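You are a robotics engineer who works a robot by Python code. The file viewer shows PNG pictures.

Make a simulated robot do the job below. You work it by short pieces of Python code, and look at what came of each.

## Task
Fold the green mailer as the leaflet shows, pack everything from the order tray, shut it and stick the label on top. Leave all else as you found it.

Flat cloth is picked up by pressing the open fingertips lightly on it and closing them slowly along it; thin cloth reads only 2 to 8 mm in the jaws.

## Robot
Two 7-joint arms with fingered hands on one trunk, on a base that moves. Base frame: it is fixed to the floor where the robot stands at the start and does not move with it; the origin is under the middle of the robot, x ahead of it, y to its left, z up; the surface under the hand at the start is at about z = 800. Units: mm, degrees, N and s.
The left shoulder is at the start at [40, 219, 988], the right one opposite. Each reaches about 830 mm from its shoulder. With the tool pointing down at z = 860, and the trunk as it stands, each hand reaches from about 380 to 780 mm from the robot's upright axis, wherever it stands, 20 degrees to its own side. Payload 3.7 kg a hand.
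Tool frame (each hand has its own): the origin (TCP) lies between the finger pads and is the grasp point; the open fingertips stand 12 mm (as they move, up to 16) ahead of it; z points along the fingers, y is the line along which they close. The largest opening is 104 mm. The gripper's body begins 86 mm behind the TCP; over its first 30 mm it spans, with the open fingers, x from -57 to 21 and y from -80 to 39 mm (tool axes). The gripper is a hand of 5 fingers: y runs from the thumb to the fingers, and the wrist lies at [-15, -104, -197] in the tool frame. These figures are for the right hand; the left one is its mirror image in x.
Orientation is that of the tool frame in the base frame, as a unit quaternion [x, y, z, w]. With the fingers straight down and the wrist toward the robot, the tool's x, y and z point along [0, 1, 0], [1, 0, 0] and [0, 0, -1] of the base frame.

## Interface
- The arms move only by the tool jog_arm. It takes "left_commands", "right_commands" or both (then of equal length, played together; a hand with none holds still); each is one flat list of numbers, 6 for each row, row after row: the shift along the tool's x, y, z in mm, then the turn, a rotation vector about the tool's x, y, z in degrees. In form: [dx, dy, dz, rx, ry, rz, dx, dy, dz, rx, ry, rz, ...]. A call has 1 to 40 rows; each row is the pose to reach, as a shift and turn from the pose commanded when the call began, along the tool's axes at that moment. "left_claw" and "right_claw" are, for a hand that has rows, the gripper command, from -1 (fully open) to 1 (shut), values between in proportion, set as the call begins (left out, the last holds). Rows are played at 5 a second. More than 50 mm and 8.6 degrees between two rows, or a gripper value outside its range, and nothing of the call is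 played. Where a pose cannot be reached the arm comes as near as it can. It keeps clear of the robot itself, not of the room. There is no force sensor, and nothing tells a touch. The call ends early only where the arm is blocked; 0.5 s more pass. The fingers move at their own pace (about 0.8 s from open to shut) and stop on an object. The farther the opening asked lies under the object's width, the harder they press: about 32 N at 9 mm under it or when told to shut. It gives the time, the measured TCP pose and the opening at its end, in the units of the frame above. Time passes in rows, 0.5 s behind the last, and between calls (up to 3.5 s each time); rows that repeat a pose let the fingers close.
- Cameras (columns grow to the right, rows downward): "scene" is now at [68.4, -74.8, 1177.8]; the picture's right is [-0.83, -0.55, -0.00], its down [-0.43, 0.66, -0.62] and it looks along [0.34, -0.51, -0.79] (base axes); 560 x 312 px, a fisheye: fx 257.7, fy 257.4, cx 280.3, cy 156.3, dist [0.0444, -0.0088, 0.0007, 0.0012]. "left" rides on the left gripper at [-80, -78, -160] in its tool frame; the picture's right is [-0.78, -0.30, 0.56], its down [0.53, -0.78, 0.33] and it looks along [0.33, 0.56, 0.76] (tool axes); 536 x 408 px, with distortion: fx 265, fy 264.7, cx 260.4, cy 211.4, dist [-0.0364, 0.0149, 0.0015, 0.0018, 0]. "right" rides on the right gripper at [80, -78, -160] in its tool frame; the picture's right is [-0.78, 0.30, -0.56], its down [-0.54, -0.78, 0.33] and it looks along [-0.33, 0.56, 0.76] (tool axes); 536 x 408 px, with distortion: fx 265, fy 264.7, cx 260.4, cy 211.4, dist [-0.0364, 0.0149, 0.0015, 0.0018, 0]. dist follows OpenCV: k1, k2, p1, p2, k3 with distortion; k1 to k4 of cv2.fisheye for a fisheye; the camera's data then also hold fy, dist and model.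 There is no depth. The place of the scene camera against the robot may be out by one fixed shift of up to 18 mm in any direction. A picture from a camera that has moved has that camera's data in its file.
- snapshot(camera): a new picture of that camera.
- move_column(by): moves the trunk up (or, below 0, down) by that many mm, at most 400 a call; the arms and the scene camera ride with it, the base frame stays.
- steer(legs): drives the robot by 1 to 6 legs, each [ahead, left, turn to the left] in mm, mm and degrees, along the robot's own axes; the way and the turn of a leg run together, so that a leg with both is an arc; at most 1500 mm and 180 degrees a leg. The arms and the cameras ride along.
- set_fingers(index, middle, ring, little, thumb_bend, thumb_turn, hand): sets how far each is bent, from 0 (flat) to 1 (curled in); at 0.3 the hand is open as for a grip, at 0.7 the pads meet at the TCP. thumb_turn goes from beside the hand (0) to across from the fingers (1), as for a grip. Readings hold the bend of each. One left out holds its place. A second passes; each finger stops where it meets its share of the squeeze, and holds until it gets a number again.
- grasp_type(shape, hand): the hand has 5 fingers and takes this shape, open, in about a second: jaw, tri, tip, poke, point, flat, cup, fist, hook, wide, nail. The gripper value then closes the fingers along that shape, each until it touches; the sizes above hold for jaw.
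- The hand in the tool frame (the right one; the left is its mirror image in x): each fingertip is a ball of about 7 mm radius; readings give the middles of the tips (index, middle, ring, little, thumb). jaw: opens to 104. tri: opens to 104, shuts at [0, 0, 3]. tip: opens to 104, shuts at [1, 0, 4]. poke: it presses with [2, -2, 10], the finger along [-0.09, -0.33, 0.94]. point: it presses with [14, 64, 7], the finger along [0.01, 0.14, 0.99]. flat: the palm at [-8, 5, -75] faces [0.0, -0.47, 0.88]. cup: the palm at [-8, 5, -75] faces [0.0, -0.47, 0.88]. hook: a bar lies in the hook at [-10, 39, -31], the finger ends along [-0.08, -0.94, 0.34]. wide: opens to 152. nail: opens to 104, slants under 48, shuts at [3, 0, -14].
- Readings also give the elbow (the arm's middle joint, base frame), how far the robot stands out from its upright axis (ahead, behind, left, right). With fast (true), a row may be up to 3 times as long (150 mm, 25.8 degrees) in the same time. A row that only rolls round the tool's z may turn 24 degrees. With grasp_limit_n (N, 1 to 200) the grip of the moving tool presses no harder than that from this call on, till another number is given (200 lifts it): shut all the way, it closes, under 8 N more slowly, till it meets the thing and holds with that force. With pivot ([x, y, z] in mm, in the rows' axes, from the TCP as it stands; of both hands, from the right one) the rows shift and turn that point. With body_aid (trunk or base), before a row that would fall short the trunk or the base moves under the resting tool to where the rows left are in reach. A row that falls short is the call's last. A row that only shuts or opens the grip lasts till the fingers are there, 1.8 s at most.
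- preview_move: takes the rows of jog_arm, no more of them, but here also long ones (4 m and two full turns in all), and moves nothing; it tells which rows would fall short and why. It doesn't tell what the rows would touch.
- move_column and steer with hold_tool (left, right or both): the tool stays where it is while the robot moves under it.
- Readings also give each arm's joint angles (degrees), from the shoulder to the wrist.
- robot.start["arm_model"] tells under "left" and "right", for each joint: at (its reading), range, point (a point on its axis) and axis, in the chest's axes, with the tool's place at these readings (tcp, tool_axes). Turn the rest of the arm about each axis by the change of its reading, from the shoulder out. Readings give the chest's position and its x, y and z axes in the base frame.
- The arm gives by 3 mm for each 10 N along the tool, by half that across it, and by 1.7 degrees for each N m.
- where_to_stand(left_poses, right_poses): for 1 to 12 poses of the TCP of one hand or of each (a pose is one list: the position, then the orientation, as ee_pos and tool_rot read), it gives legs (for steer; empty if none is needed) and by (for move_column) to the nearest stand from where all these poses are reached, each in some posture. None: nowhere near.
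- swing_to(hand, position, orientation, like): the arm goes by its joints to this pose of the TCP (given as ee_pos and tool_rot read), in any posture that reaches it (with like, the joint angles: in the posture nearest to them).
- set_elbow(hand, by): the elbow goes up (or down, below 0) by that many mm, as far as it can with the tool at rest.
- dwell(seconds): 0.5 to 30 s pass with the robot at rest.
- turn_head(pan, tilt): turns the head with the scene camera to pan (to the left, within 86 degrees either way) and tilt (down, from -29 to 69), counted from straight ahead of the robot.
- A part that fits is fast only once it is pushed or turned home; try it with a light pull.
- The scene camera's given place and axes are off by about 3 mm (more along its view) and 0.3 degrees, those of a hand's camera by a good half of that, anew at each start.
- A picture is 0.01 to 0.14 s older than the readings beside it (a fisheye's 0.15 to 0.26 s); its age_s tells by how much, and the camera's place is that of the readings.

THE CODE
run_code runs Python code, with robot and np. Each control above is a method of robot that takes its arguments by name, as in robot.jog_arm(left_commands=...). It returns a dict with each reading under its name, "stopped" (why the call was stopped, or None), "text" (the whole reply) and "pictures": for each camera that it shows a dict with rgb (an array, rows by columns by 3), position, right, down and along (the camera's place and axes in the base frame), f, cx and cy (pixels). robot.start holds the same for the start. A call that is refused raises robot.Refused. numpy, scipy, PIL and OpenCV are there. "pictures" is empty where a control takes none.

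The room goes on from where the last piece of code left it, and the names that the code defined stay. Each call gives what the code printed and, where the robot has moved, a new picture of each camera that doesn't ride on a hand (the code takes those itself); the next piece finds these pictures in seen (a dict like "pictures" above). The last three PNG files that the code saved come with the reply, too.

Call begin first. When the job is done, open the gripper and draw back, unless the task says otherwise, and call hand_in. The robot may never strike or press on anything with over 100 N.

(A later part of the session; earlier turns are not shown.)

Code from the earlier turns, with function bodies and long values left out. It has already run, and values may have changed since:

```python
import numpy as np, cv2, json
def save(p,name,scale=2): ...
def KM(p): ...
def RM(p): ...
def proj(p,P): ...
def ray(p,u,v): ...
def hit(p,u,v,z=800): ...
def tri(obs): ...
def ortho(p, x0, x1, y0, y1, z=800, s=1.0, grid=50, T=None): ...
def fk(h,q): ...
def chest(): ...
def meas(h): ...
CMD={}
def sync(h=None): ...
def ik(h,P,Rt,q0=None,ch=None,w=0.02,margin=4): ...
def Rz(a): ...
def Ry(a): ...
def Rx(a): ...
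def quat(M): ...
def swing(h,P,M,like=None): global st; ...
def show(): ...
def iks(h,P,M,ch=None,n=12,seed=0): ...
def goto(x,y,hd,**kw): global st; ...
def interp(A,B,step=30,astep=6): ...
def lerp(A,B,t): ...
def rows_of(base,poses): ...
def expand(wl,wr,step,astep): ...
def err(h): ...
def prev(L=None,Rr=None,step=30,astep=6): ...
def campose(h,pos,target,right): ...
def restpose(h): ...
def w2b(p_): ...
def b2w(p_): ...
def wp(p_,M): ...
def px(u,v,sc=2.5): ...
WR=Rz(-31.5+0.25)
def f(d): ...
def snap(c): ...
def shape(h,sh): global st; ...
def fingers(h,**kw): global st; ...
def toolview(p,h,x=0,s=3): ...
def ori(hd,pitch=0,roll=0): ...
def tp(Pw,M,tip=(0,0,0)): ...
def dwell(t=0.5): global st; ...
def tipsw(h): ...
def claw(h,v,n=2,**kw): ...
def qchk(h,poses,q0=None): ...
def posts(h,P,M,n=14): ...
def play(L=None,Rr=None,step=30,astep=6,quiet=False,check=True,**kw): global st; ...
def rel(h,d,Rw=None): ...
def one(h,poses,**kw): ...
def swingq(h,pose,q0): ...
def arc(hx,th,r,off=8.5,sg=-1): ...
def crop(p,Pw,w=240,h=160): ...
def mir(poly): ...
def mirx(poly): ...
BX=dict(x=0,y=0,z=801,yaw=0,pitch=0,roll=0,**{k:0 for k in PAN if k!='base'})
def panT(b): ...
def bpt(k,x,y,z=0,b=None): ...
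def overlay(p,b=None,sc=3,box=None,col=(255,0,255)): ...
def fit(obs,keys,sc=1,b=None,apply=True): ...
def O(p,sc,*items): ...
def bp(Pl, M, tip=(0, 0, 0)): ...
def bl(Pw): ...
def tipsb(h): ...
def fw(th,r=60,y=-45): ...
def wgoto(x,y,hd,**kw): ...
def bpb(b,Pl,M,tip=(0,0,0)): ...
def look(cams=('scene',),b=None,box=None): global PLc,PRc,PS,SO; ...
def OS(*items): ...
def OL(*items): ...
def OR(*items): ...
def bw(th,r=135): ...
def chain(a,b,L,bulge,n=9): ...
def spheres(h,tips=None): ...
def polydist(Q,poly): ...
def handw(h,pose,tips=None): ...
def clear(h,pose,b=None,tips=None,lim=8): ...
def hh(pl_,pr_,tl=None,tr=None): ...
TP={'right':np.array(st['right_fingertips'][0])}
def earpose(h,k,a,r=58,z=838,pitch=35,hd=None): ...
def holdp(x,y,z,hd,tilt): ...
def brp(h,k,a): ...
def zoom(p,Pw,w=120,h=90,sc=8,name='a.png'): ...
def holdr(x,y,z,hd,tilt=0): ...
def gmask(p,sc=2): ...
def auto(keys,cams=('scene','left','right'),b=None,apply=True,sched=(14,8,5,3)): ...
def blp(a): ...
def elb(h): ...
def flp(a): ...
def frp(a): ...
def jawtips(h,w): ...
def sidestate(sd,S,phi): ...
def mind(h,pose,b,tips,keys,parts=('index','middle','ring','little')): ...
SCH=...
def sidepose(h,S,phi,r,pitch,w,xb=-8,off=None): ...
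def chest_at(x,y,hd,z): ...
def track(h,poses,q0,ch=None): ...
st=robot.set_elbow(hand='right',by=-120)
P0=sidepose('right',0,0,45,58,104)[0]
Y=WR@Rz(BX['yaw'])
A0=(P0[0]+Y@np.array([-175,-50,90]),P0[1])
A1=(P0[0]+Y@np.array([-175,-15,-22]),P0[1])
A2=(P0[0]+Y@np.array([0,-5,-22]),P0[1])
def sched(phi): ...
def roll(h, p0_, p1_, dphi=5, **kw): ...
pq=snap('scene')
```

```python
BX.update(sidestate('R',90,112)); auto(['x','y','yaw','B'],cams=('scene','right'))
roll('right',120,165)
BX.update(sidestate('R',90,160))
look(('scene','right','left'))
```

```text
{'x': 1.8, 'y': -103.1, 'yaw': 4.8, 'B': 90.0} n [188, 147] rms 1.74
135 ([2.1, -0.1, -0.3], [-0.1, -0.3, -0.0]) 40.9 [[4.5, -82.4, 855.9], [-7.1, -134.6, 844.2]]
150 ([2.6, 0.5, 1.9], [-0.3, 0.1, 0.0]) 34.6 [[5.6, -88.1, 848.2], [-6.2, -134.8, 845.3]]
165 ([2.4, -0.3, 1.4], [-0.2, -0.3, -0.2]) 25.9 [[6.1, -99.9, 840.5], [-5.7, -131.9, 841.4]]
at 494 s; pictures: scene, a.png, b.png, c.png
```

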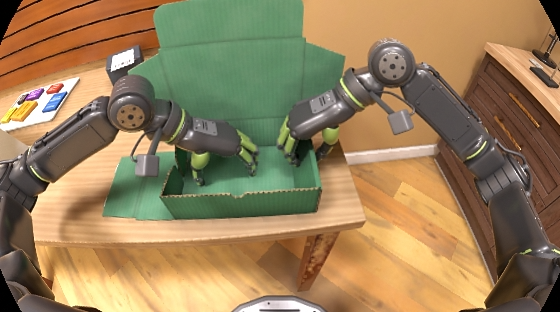

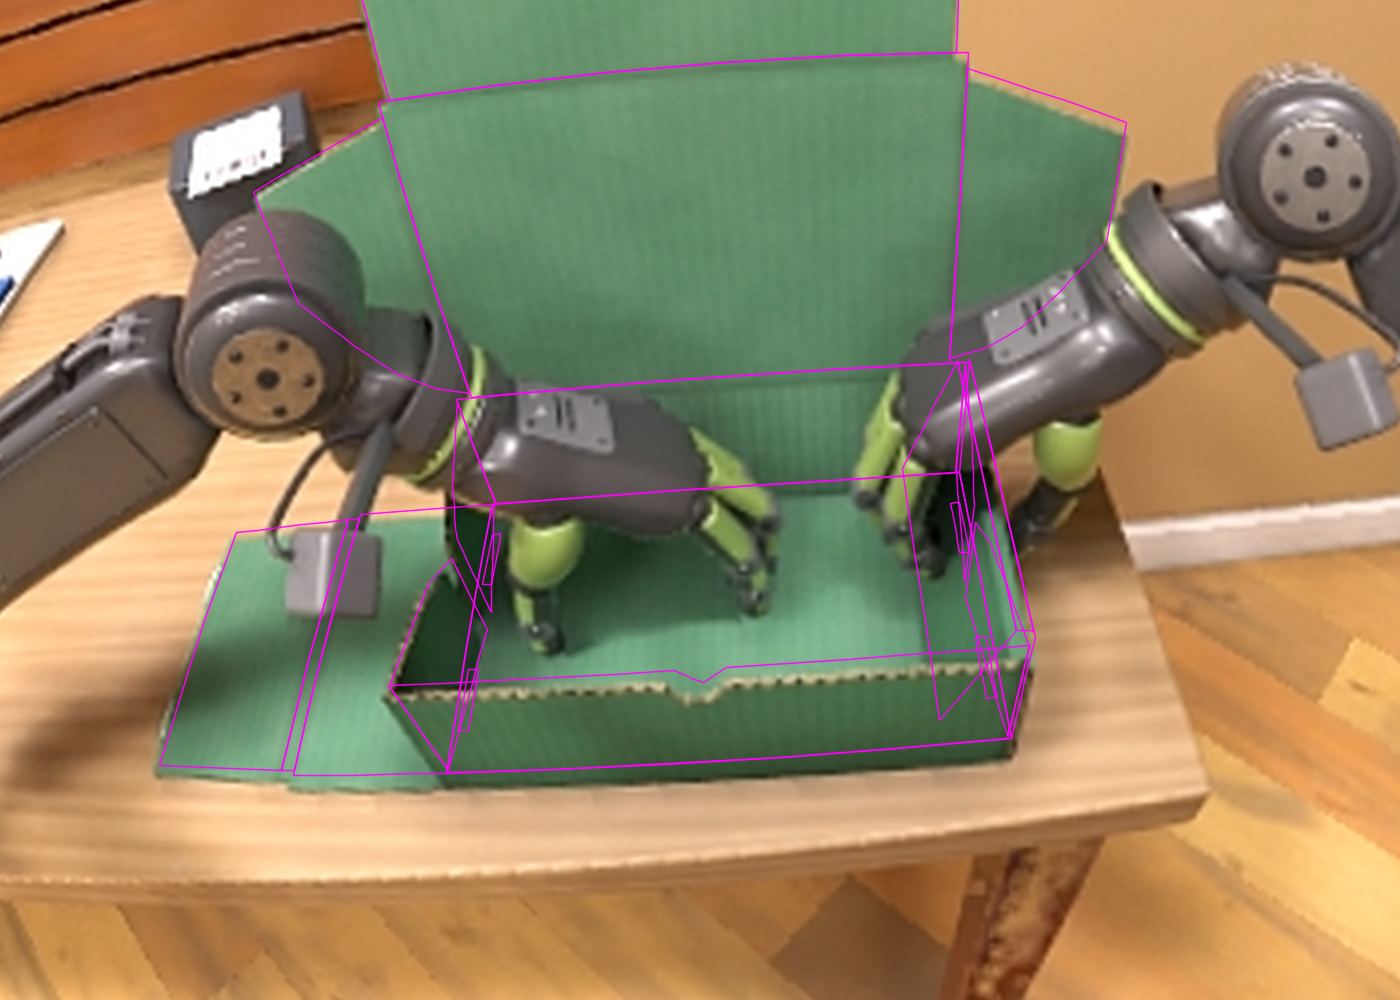

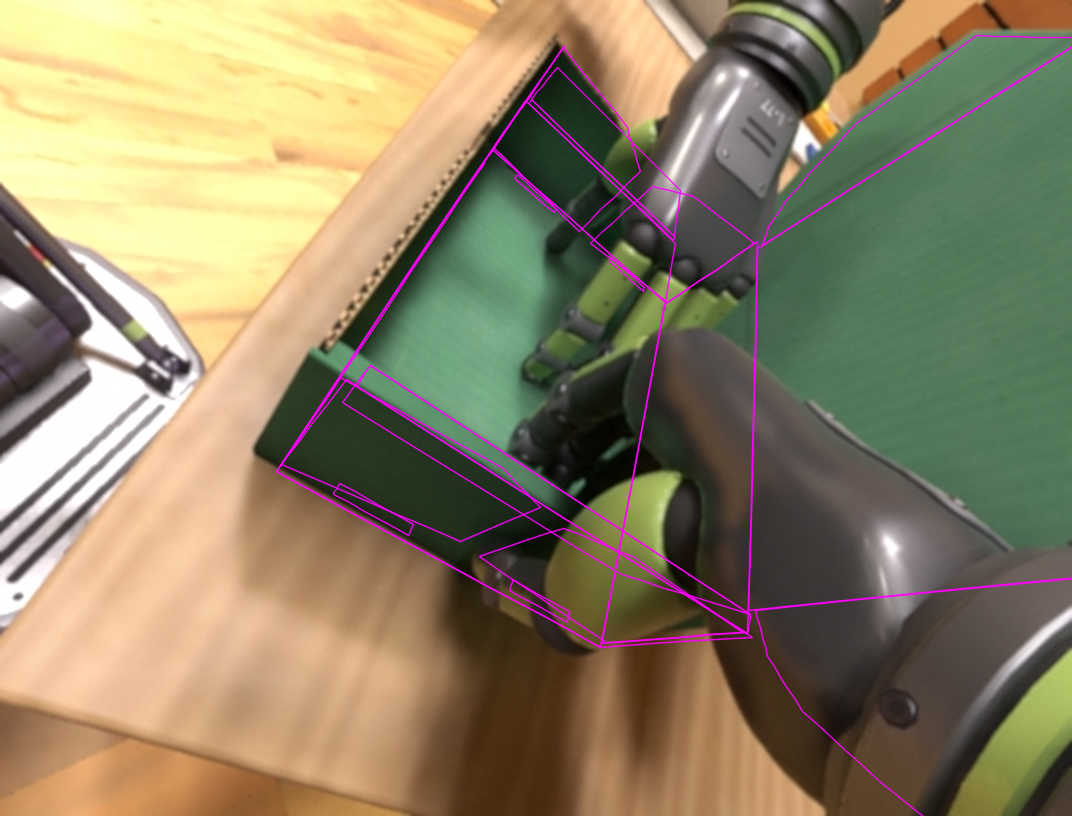

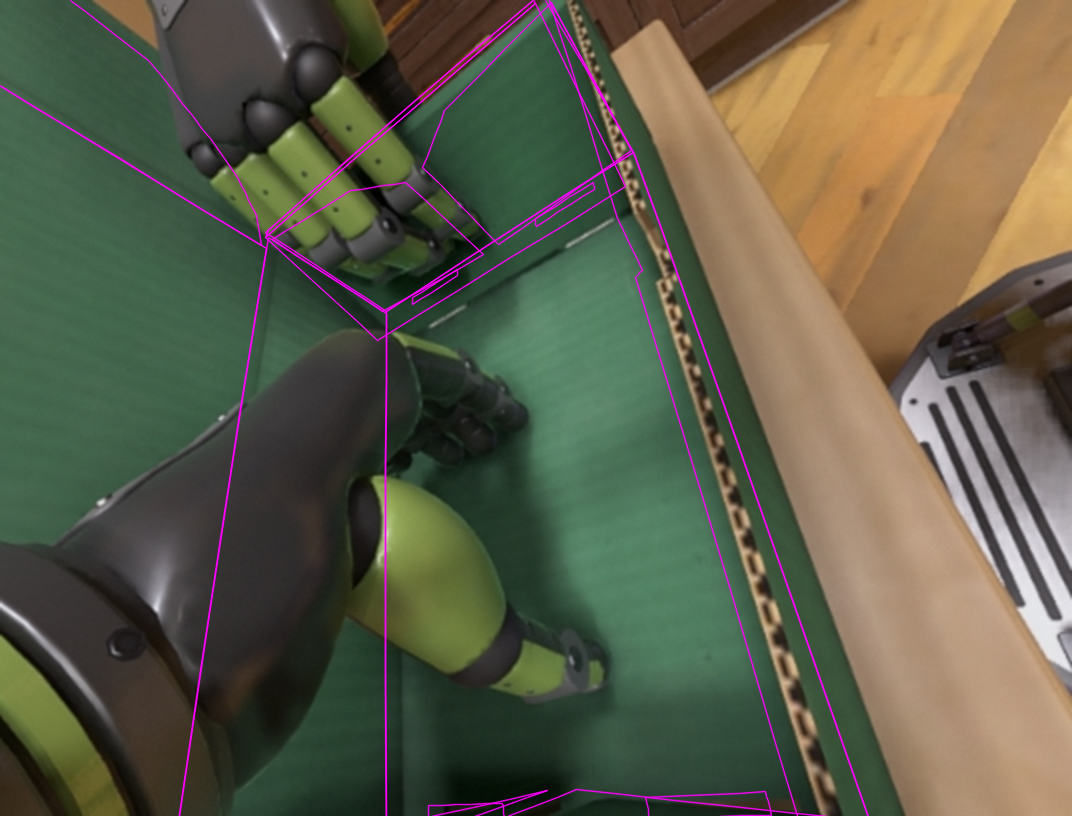

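```python
fit(OS(('IL',(-76,289),(156,774)),('base',(-82,-128),(1011,759)),('base',(-82,128),(447,787)),('F',(-149,0),(696,700)),('DR',(289,-187),(1124,136)),('DL',(289,187),(256,195)))+OR(('base',(-82,-128),(255,452)),('SR',(-82,-208),(308,352))),['x','y','yaw','B','F'])
print(tipsb('right'),tipsb('left'))
```

```text
{'x': -7.3, 'y': -103.4, 'yaw': 4.1, 'B': 88.8, 'F': 90.0} res 1.9
[[  -1.8 -100.3  841.4]
 [  16.4 -100.1  840.5]
 [  32.   -99.3  845.4]
 [  47.8 -101.   856.3]
 [   5.1 -132.3  841.4]] [[  5.8 -16.8 810.7]
 [ 20.9 -12.2 811.2]
 [ 39.  -10.3 815.2]
 [ 52.1  -8.  829. ]
 [-10.9  80.7 810.2]]
at 494 s; pictures: none, as the robot has not moved
```

```python
one('right',[bp([-6,-119,836],ori(90,0))],step=3,quiet=True)
one('right',[bp([-6,-122,834],ori(90,0)),bp([-6,-124.5,832],ori(90,0))]+[bp([-6,-124.5,832],ori(90,0))]*4,step=1.5,right_claw=1)
print(st['right_width'],tipsb('right'))
pq=snap('left')
claw('right',0.1,n=4); print(st['right_width'])
BX.update(sidestate('R',90,180)); BX.update(FR=90,BR=90)
PLc=snap('left'); save(pq,'b.png',2); save(PLc,'c.png',2); zoom(snap('scene'),[0,-200,840],160,130,6,'a.png')
```

```text
right err ([4.6, 1.0, 4.6], [0.3, -0.6, 0.1]) q [62, 36, -53, 112, 92, -82, -26]
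19.3 [[ -10.  -104.1  833.1]
 [   8.5 -103.9  833.3]
 [  24.6 -103.6  836.8]
 [  40.9 -106.9  849.4]
 [  -2.6 -134.8  836.1]]
47.5
at 500 s; pictures: scene, b.png, c.png, a.png
```

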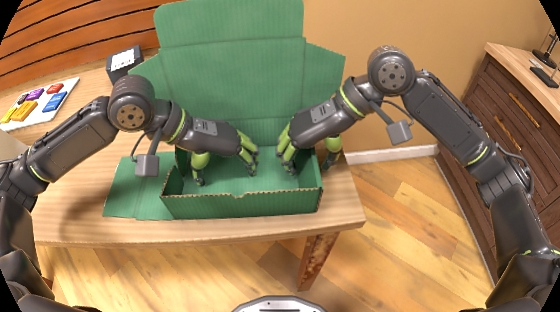

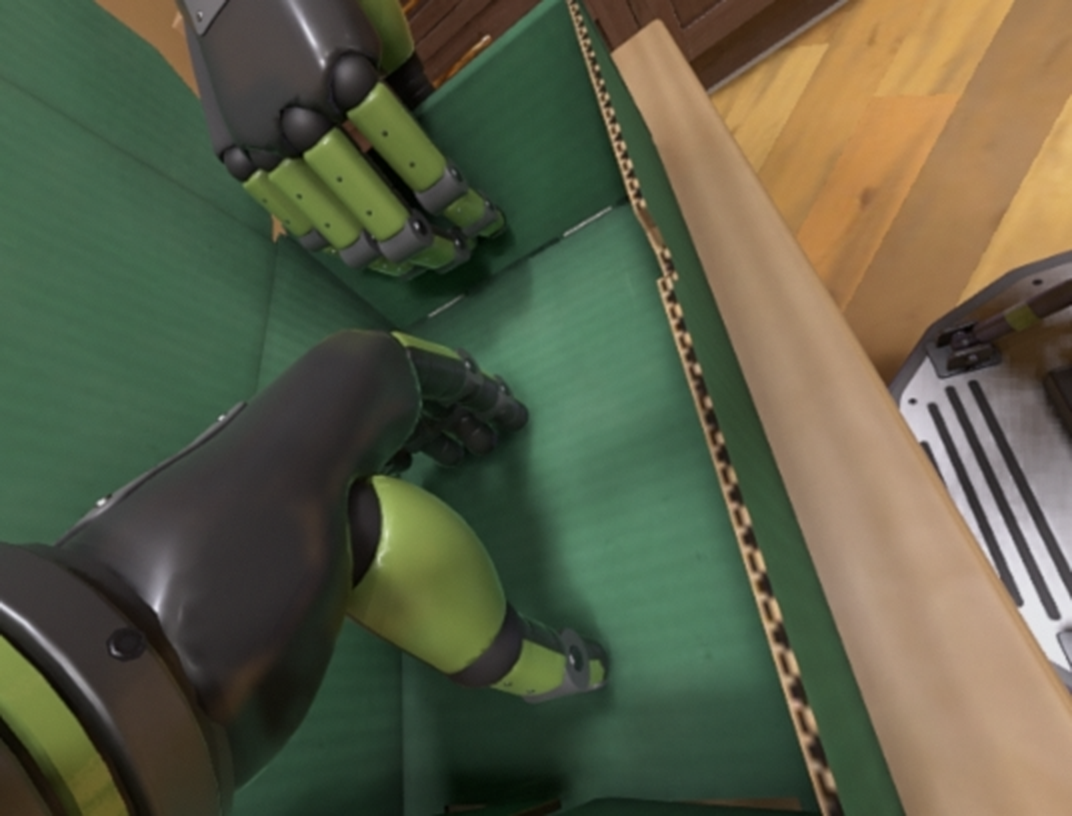

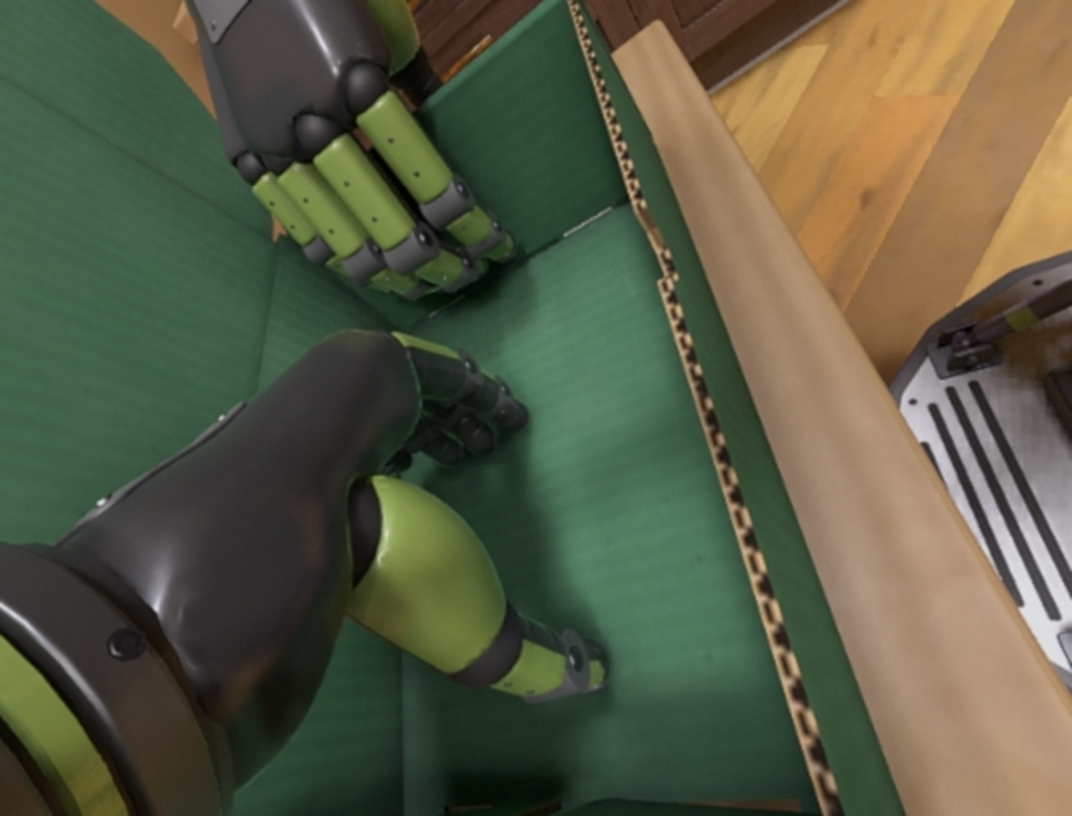

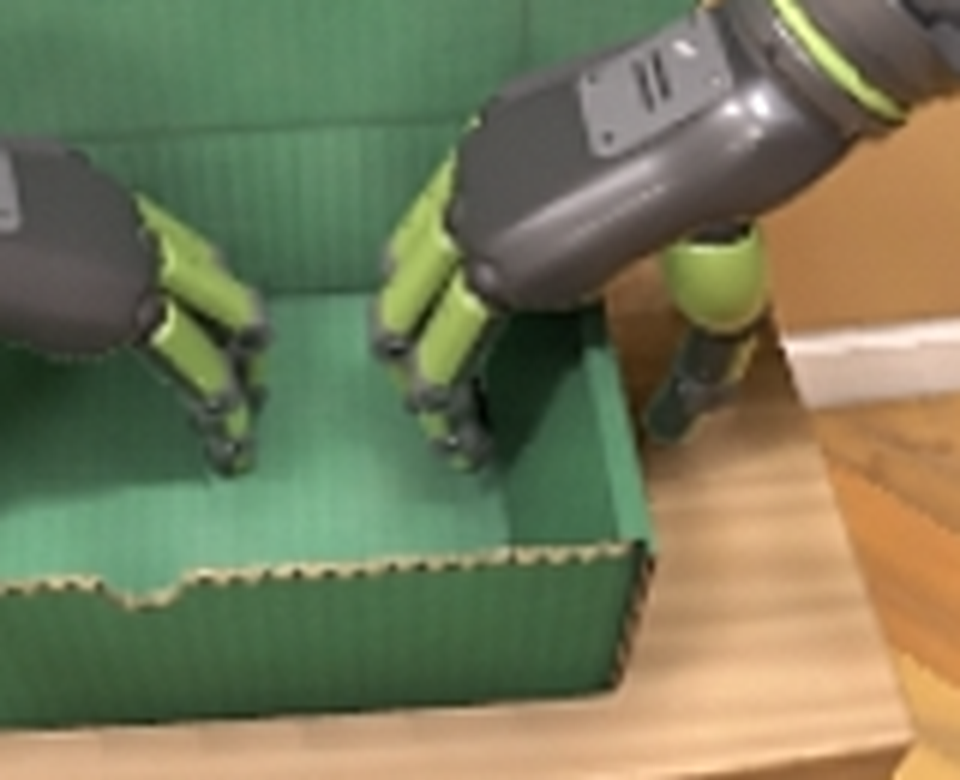

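```python
for uv in[(565,236),(612,208),(428,317),(463,297)]: print(bl(b2w(hit(PLc,*px(*uv,2),803))).round(1))
print(clear('right',bp([-8,-121,820],ori(90,0)),tips=jawtips('right',14),lim=10))
one('right',[bp([-9,-119,820],ori(90,0))],step=4)
one('right',[bp([-9,-120,820],ori(90,0))]*6,right_claw=1); print(st['right_width'],tipsb('right')[[0,1,2,4]])
one('right',[bp([-9,-126,820],ori(90,0))]*4,step=1.5); print(st['right_width'],tipsb('right')[[0,1,2,4]])
PLc=snap('left'); save(PLc,'b.png',2)
```

```text
[ -30.5 -100.5  803. ]
[ -55.4 -100.7  803. ]
[  57.  -100.8  803. ]
[  32.1 -100.2  803. ]
SR/thumbT:-2 FR/thumbT:0 SR/thumb:5 IR/middleT:5 IR/indexT:5 IR/thumbT:5 IR/ringT:6 base/middleT:7 base/indexT:7 FR/thumb:7 BR/thumbT:8 IR/littleT:8 base/thumbT:10
right err ([3.4, -0.4, -0.0], [-0.1, -0.1, -0.0]) q [60, 36, -54, 112, 90, -81, -26]
right err ([0.3, -4.5, -1.2], [-0.1, 0.2, -0.0]) q [60, 36, -54, 112, 90, -81, -27]
12.2 [[ -10.7 -112.4  815.3]
 [   3.8 -111.6  816.7]
 [  20.7 -111.9  820. ]
 [  -6.9 -130.9  818.2]]
right err ([2.6, 0.3, -0.4], [0.1, -0.0, 0.1]) q [60, 37, -54, 113, 91, -81, -27]
8.3 [[ -15.9 -113.   815.4]
 [   3.6 -112.2  817.6]
 [  20.4 -112.4  820.9]
 [  -6.6 -131.1  818.5]]
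at 505 s; pictures: scene, b.png
```

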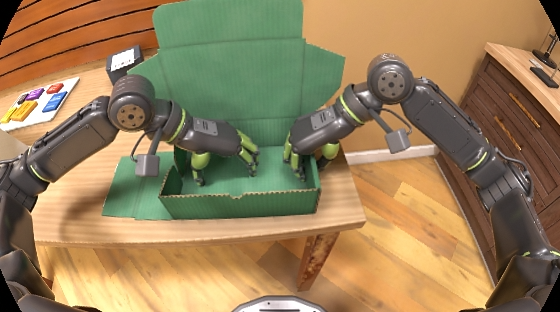

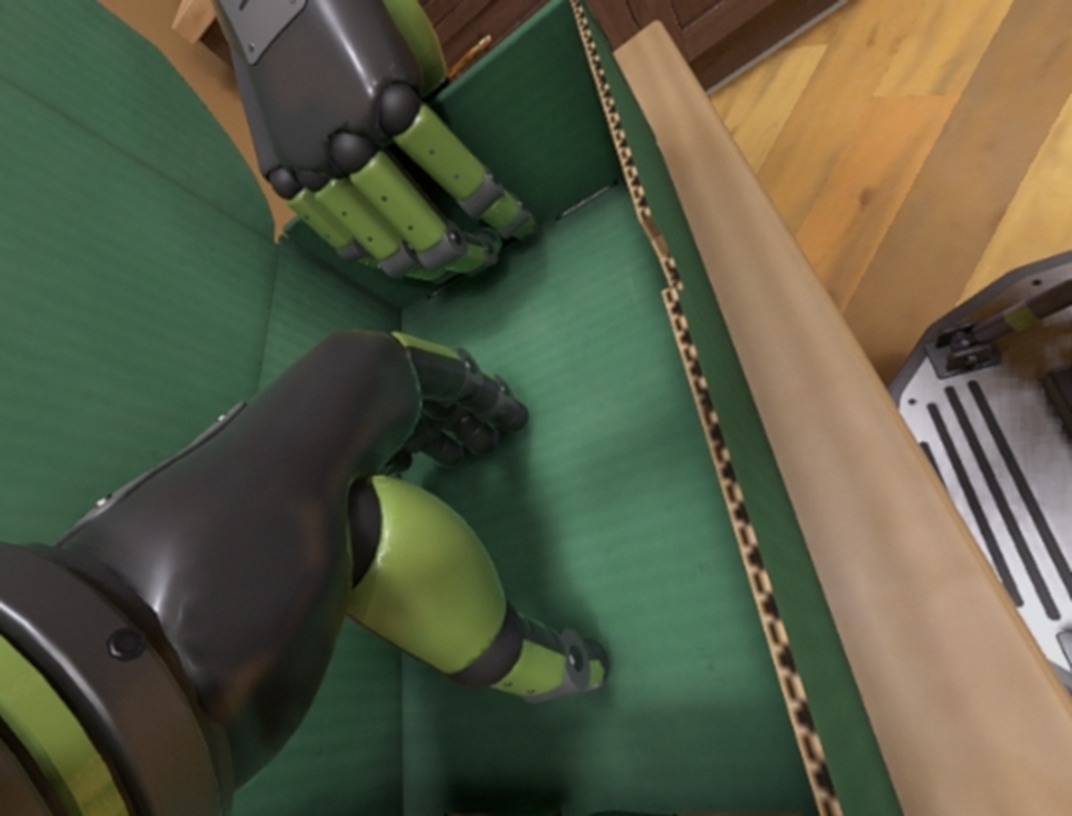

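```python
claw('right',0.1,n=4)
one('right',[bp([-9,-122,905],ori(90,0))],step=15)
PLc=snap('left'); PRc=snap('right')
for uv in[(558,218),(608,188)]: print(bl(b2w(hit(PLc,*px(*uv,2),803))).round(1))
save(PLc['rgb'][40:200,160:360],'a.png',6); save(overlay(PRc,sc=2),'b.png',1)
```

```text
right err ([3.5, 0.5, 0.2], [0.0, 0.0, 0.1]) q [70, 33, -50, 111, 98, -88, -20]
[ -28.9 -114.9  803. ]
[ -56.1 -114.6  803. ]
at 509 s; pictures: scene, a.png, b.png
```

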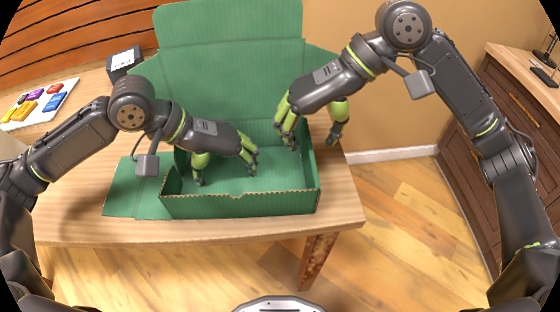

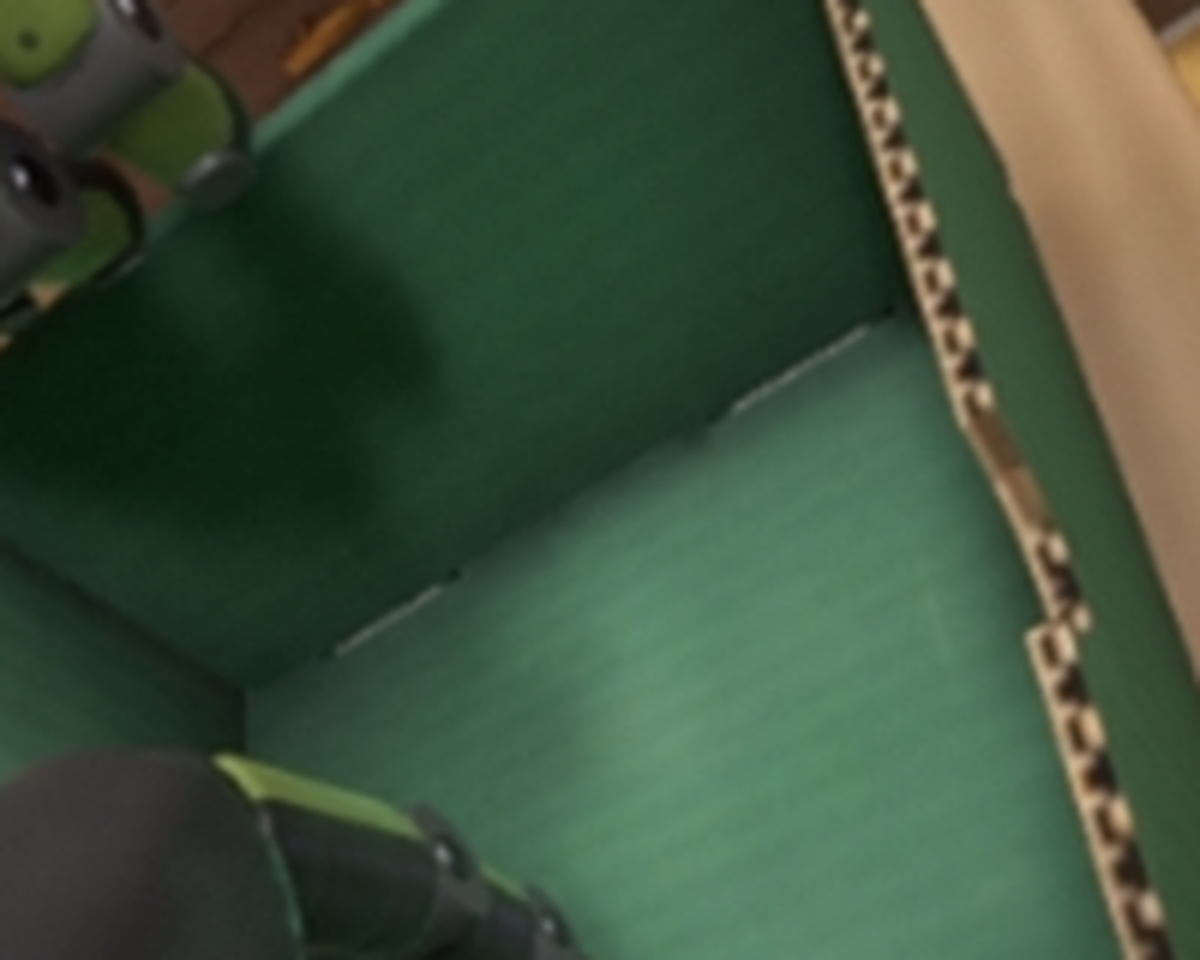

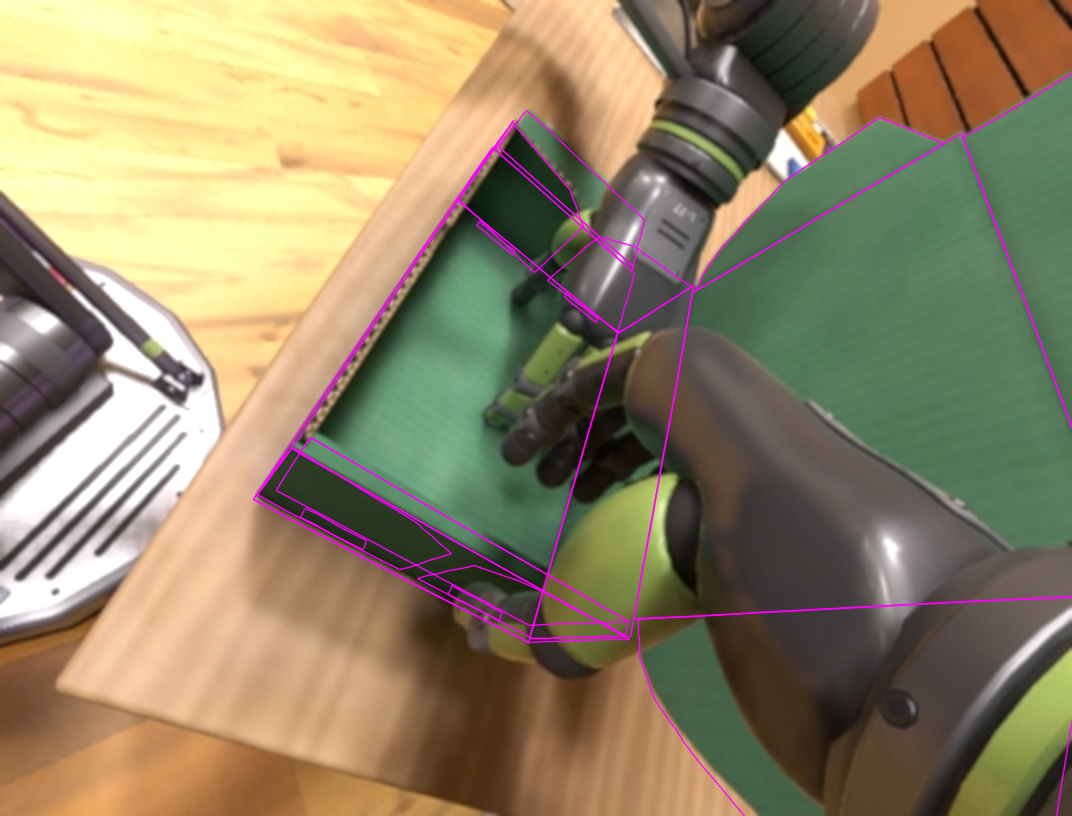

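```python
play([holdp(0,35,900,-78,0)],[bp([-20,-260,960],ori(85,10))])
one('left',[bp([-15,-20,915],ori(-75,-8))])
auto(['x','y','yaw','B','F'],cams=('scene','left','right'))
look(('scene','left'))
uv=proj(PLc,w2b(bpt('base',0,-120)))[0].astype(int); print(uv)
save(PLc['rgb'][max(uv[1]-70,0):uv[1]+70,uv[0]-90:uv[0]+90],'c.png',7)
```

```text
left err ([-0.2, -0.1, -1.4], [-0.2, 0.3, -0.1]) q [76, 51, -57, 122, 96, -76, -4]
right err ([4.1, 1.5, 0.7], [-0.2, 0.1, -0.1]) q [65, 56, -33, 109, 117, -90, -34]
left err ([-1.7, 1.3, -0.7], [-0.2, -0.1, 0.1]) q [84, 36, -63, 119, 91, -84, 12]
{'x': -7.1, 'y': -98.4, 'yaw': 3.8, 'B': 88.8, 'F': 89.3} n [317, 167, 268] rms 1.18
[287 192]
at 512 s; pictures: scene, a.png, b.png, c.png
```

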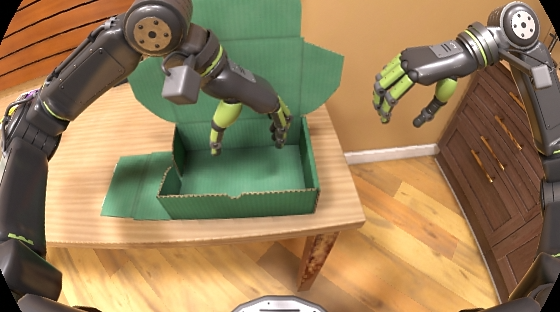

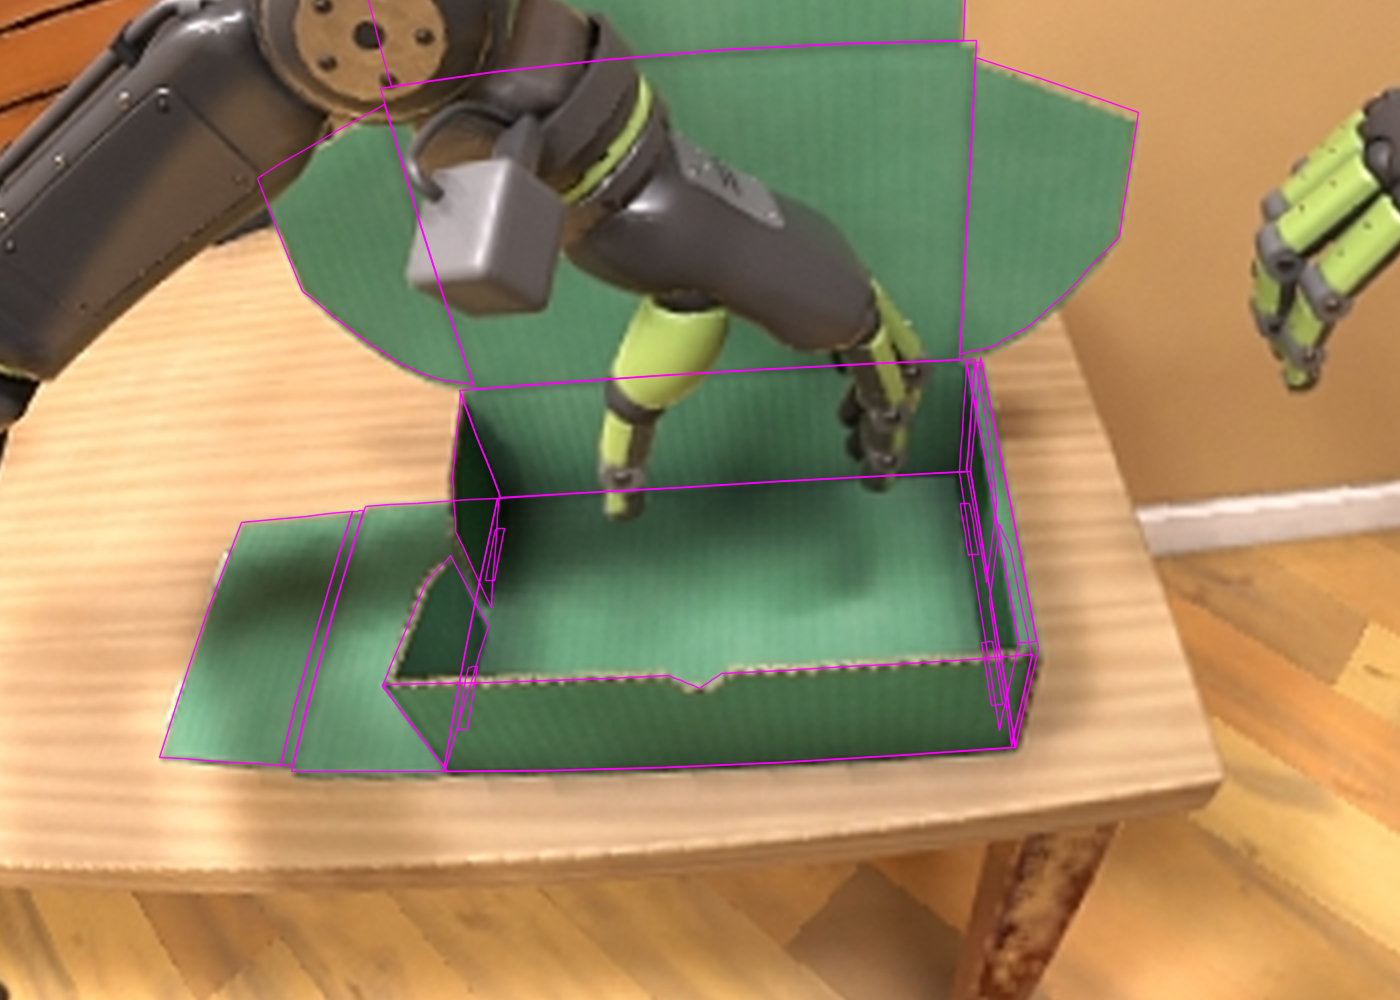

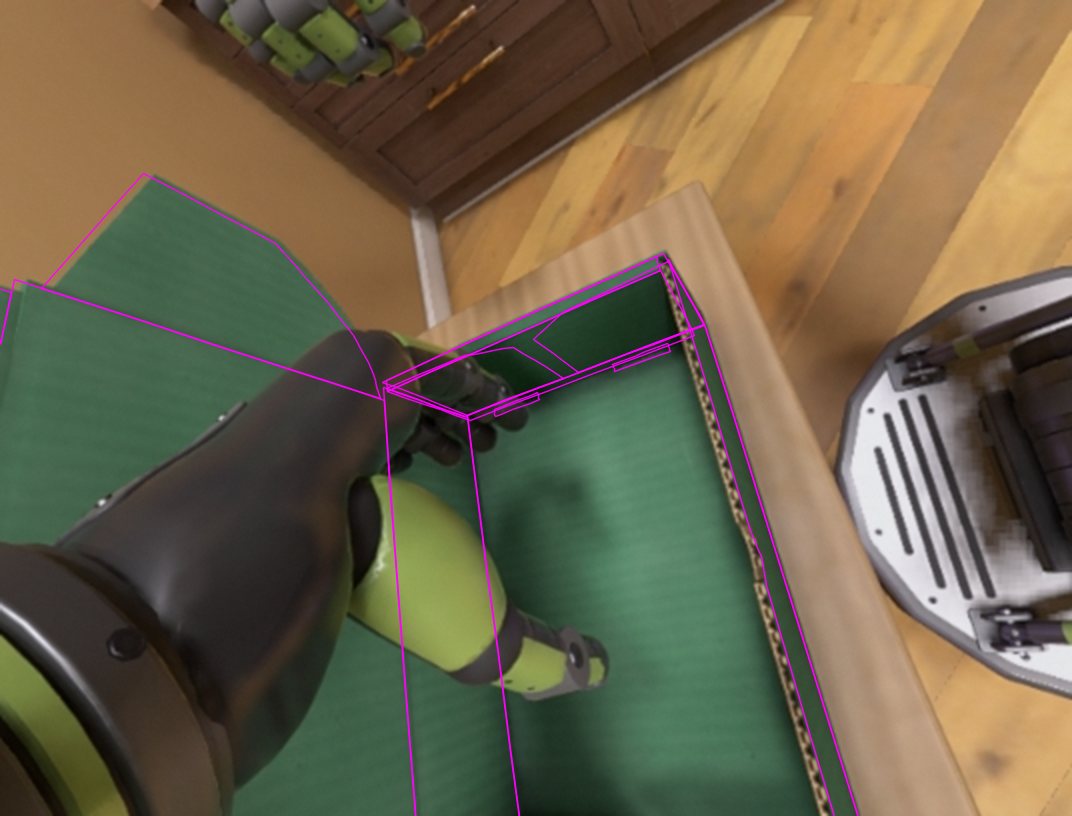

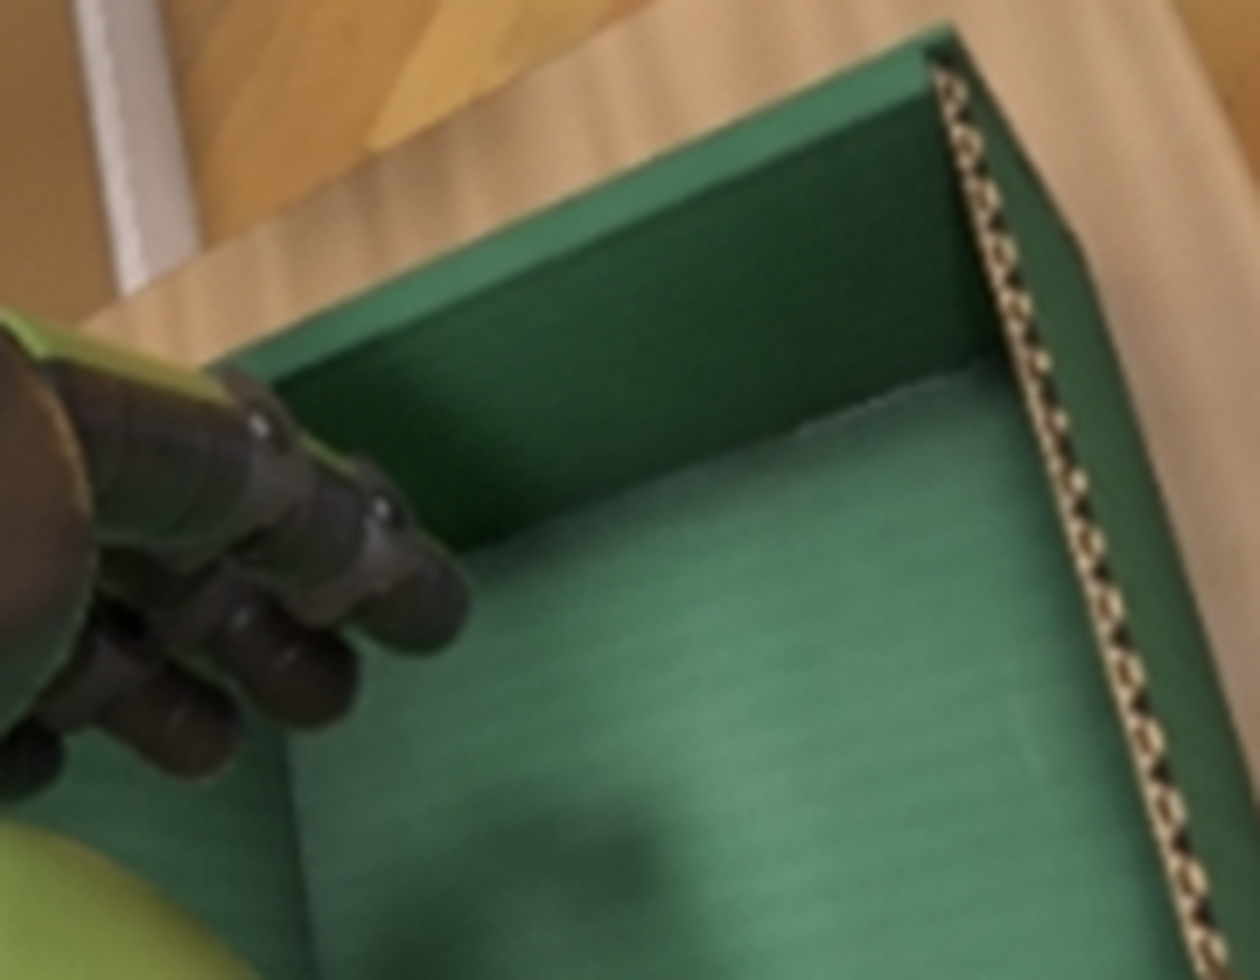

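```python
one('left',[bp([-25,0,960],ori(-70)),tp([-100,180,1000],ori(-60,10))])
BT=dict(BX,x=-35,y=-95,yaw=30)
G=[-8,-124.5,848]
qchk('right',[bp(G,ori(90)),bpb(BT,G,ori(90))])
one('right',[bp([-8,-124.5,915],ori(90)),bp(G,ori(90))],step=20)
claw('right',1,n=5); print(st['right_width'])
path=[]
for t in np.linspace(0,1,10)[1:]:
    b={k:BX[k]+(BT[k]-BX[k])*t for k in('x','y','yaw')}; path.append(bpb(b,[G[0],G[1],849],ori(90)))
one('right',path,step=10,astep=3)
BX.update(x=-35,y=-95,yaw=28)
auto(['x','y','yaw'],cams=('scene','left'),sched=(25,14,8,4))
look(('scene',))
```

```text
left err ([-0.6, -0.0, -1.3], [-0.2, -0.1, -0.0]) q [74, 107, -47, 116, 140, -77, -42]
right [  -7. -223.  848.] [ 63.  35. -52. 113.  93. -84. -24.] 0.0
right [  20. -207.  848.] [ 67.  24. -53.  93. 101. -96. -53.] 0.0
right err ([2.6, 0.3, 0.2], [-0.2, 0.1, 0.0]) q [64, 35, -53, 112, 93, -83, -24]
0.3
right err ([4.1, -1.6, -0.5], [0.0, 0.2, 0.1]) q [69, 24, -55, 93, 102, -95, -54]
{'x': -6.9, 'y': -89.1, 'yaw': 17.5} n [310, 367] rms 1.32
at 524 s; pictures: scene, a.png
```

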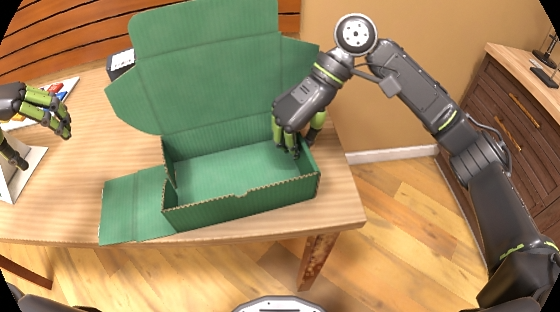

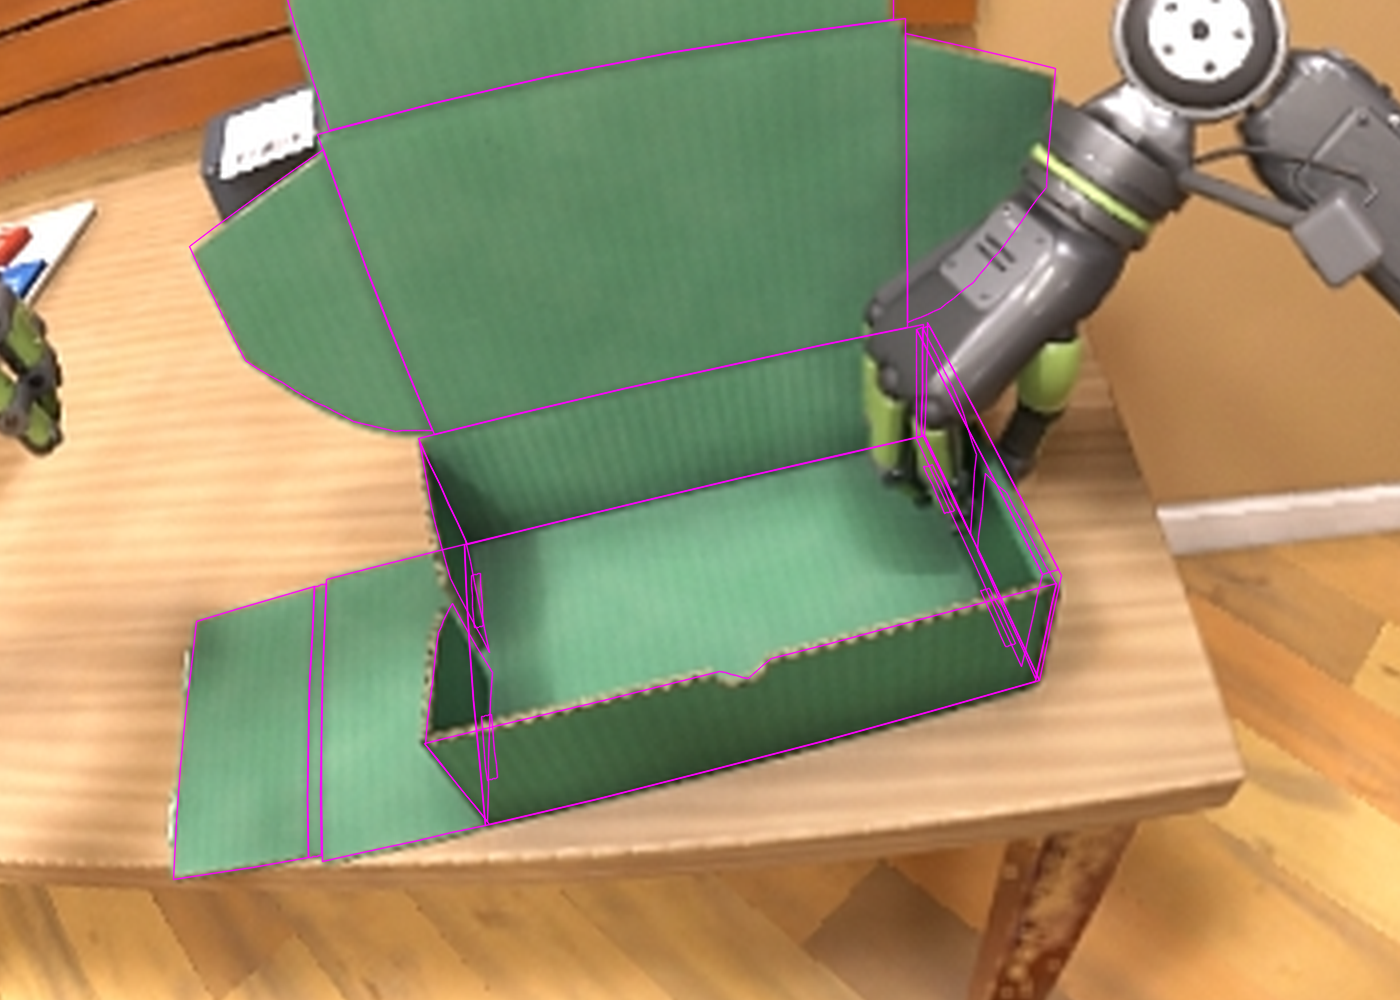

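```python
claw('right',0.3,n=3)
one('right',[bp([-10,-124.5,848],ori(88))],astep=4)
claw('right',1,n=5)
P,M=CMD['right']
one('right',[(w2b([16,-207,850]),Rz(15)@M)],step=8,astep=2)
BX.update(x=-35,y=-95,yaw=29)
auto(['x','y','yaw'],cams=('scene','left'),sched=(25,14,8,4))
look(('scene',))
```

```text
right err ([1.1, -0.9, 2.2], [-0.1, 0.1, 0.1]) q [67, 29, -54, 100, 97, -88, -40]
right err ([2.7, -0.0, -0.2], [0.2, -0.0, -0.4]) q [68, 24, -55, 94, 102, -95, -53]
{'x': -18.9, 'y': -91.7, 'yaw': 21.9} n [277, 331] rms 2.16
at 530 s; pictures: scene, a.png
```

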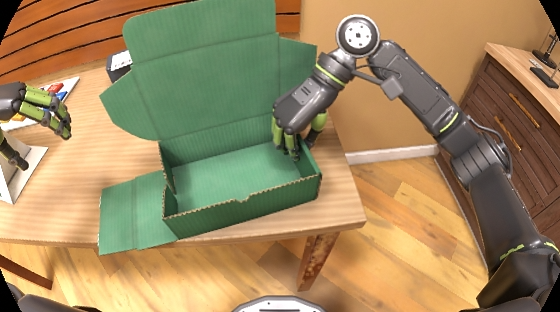

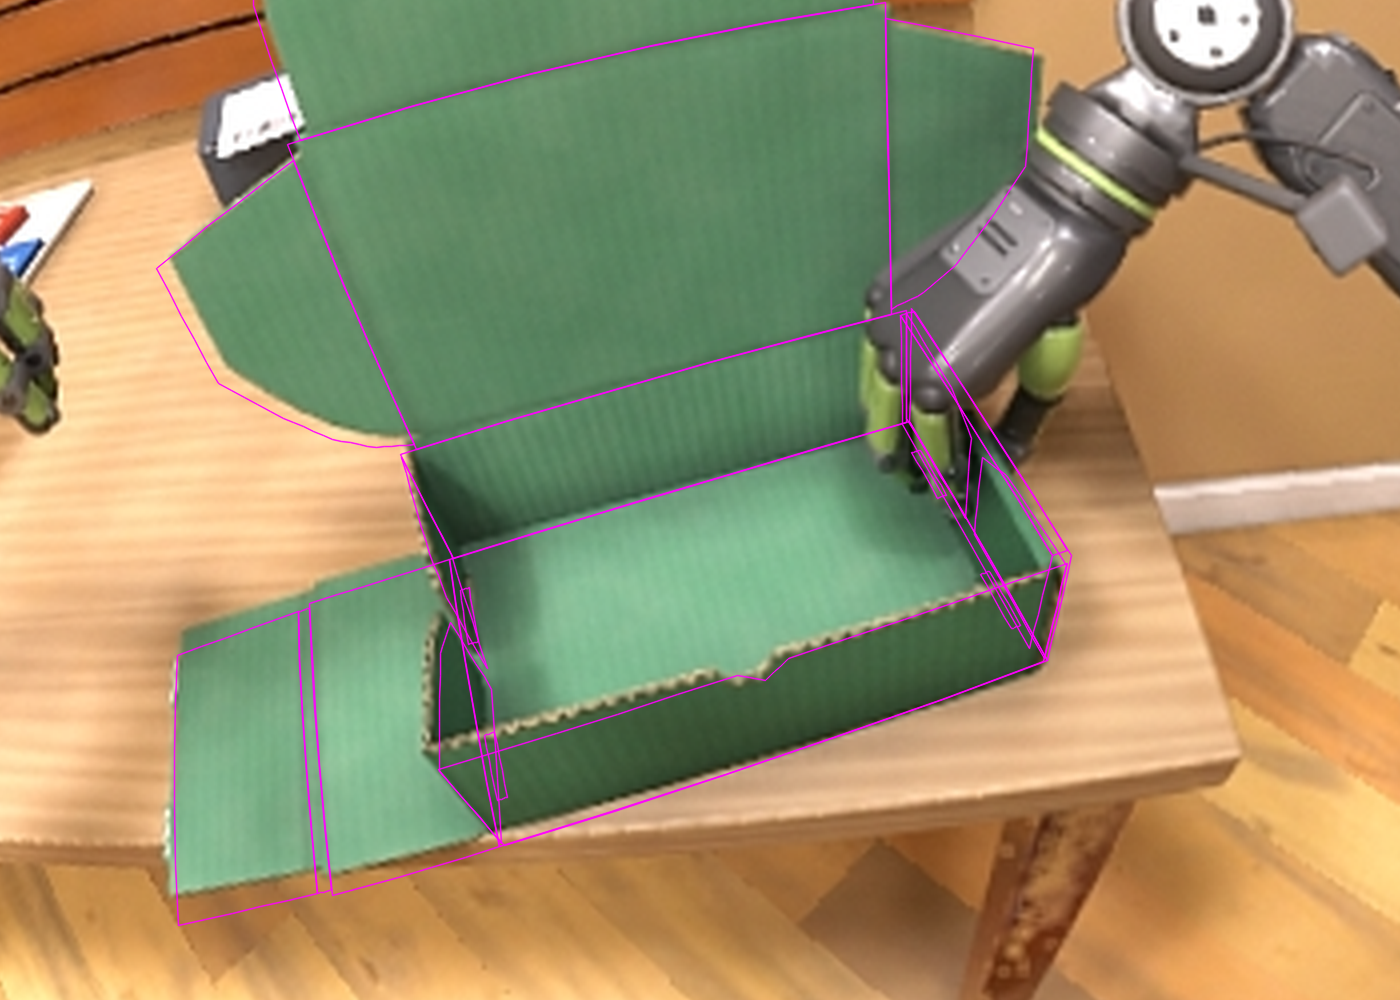

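```python
BX.update(x=-14,y=-90,yaw=19.5); auto(['x','y','yaw'],cams=('scene','left'),sched=(10,6,4,3))
shape('left','point'); dwell(0.5); TP['left']=np.array(st['left_fingertips'][0])
h_=ori(-98,30)
W_=[bp([60,300,920],h_,TP['left']),bp([105,230,850],h_,TP['left']),bp([104,105,830],h_,TP['left'])]
print([clear('left',w) for w in W_]); qchk('left',W_)
one('left',W_,step=20); print(elb('left'))
piv=bl(b2w(CMD['right'][0])); print(piv)
pw=np.array([BX['x'],BX['y']])+Rz(BX['yaw'])[:2,:2]@piv[:2]
def rot_about(a):
    yw=BX['yaw']+a; c_=pw-Rz(yw)[:2,:2]@piv[:2]; return dict(BX,x=c_[0],y=c_[1],yaw=yw)
one('left',[bpb(rot_about(a),[90.5,105,830],h_,TP['left']) for a in np.linspace(0,12,7)],step=6)
BX.update(rot_about(12))
one('left',[bp([105,110,832],h_,TP['left']),bp([105,240,860],h_,TP['left']),bp([0,330,940],ori(-85,25),TP['left'])],step=20)
claw('right',0.2,n=3)
one('right',[rel('right',[0,0,75])])
auto(['x','y','yaw','B'],cams=('scene','left','right'),sched=(20,12,6,3))
look(('scene','left'))
```

```text
{'x': -19.8, 'y': -91.7, 'yaw': 21.9} n [177, 302] rms 1.48
['', '', '']
left [-76. 265. 889.] [ 75. 101. -81.  88. 160. -87. -95.] 0.0
left [ -8. 217. 819.] [  60.   88.  -75.   85.  160.  -75. -100.] 0.1
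left [ 37. 100. 799.] [ 62.  78. -76.  96. 154. -56. -91.] 0.0
left err ([-0.2, -0.8, -2.6], [-0.0, 0.1, 0.3]) q [67, 78, -83, 96, 156, -55, -93]
[-270.  353.  995.]
[  -9.78895344 -120.33248269  850.        ]
left err ([-0.3, -1.5, -0.2], [-0.2, 0.1, 0.3]) q [62, 96, -86, 120, 162, -35, -96]
left err ([-0.5, 0.4, -1.7], [-0.2, -0.2, -0.1]) q [130, 146, -86, 124, 136, -101, -50]
right err ([2.2, -0.3, 0.9], [0.0, 0.1, 0.1]) q [77, 22, -52, 91, 108, -100, -48]
{'x': -32.6, 'y': -97.8, 'yaw': 28.9, 'B': 89.5} n [329, 373, 186] rms 1.25
at 548 s; pictures: scene, a.png, b.png
```

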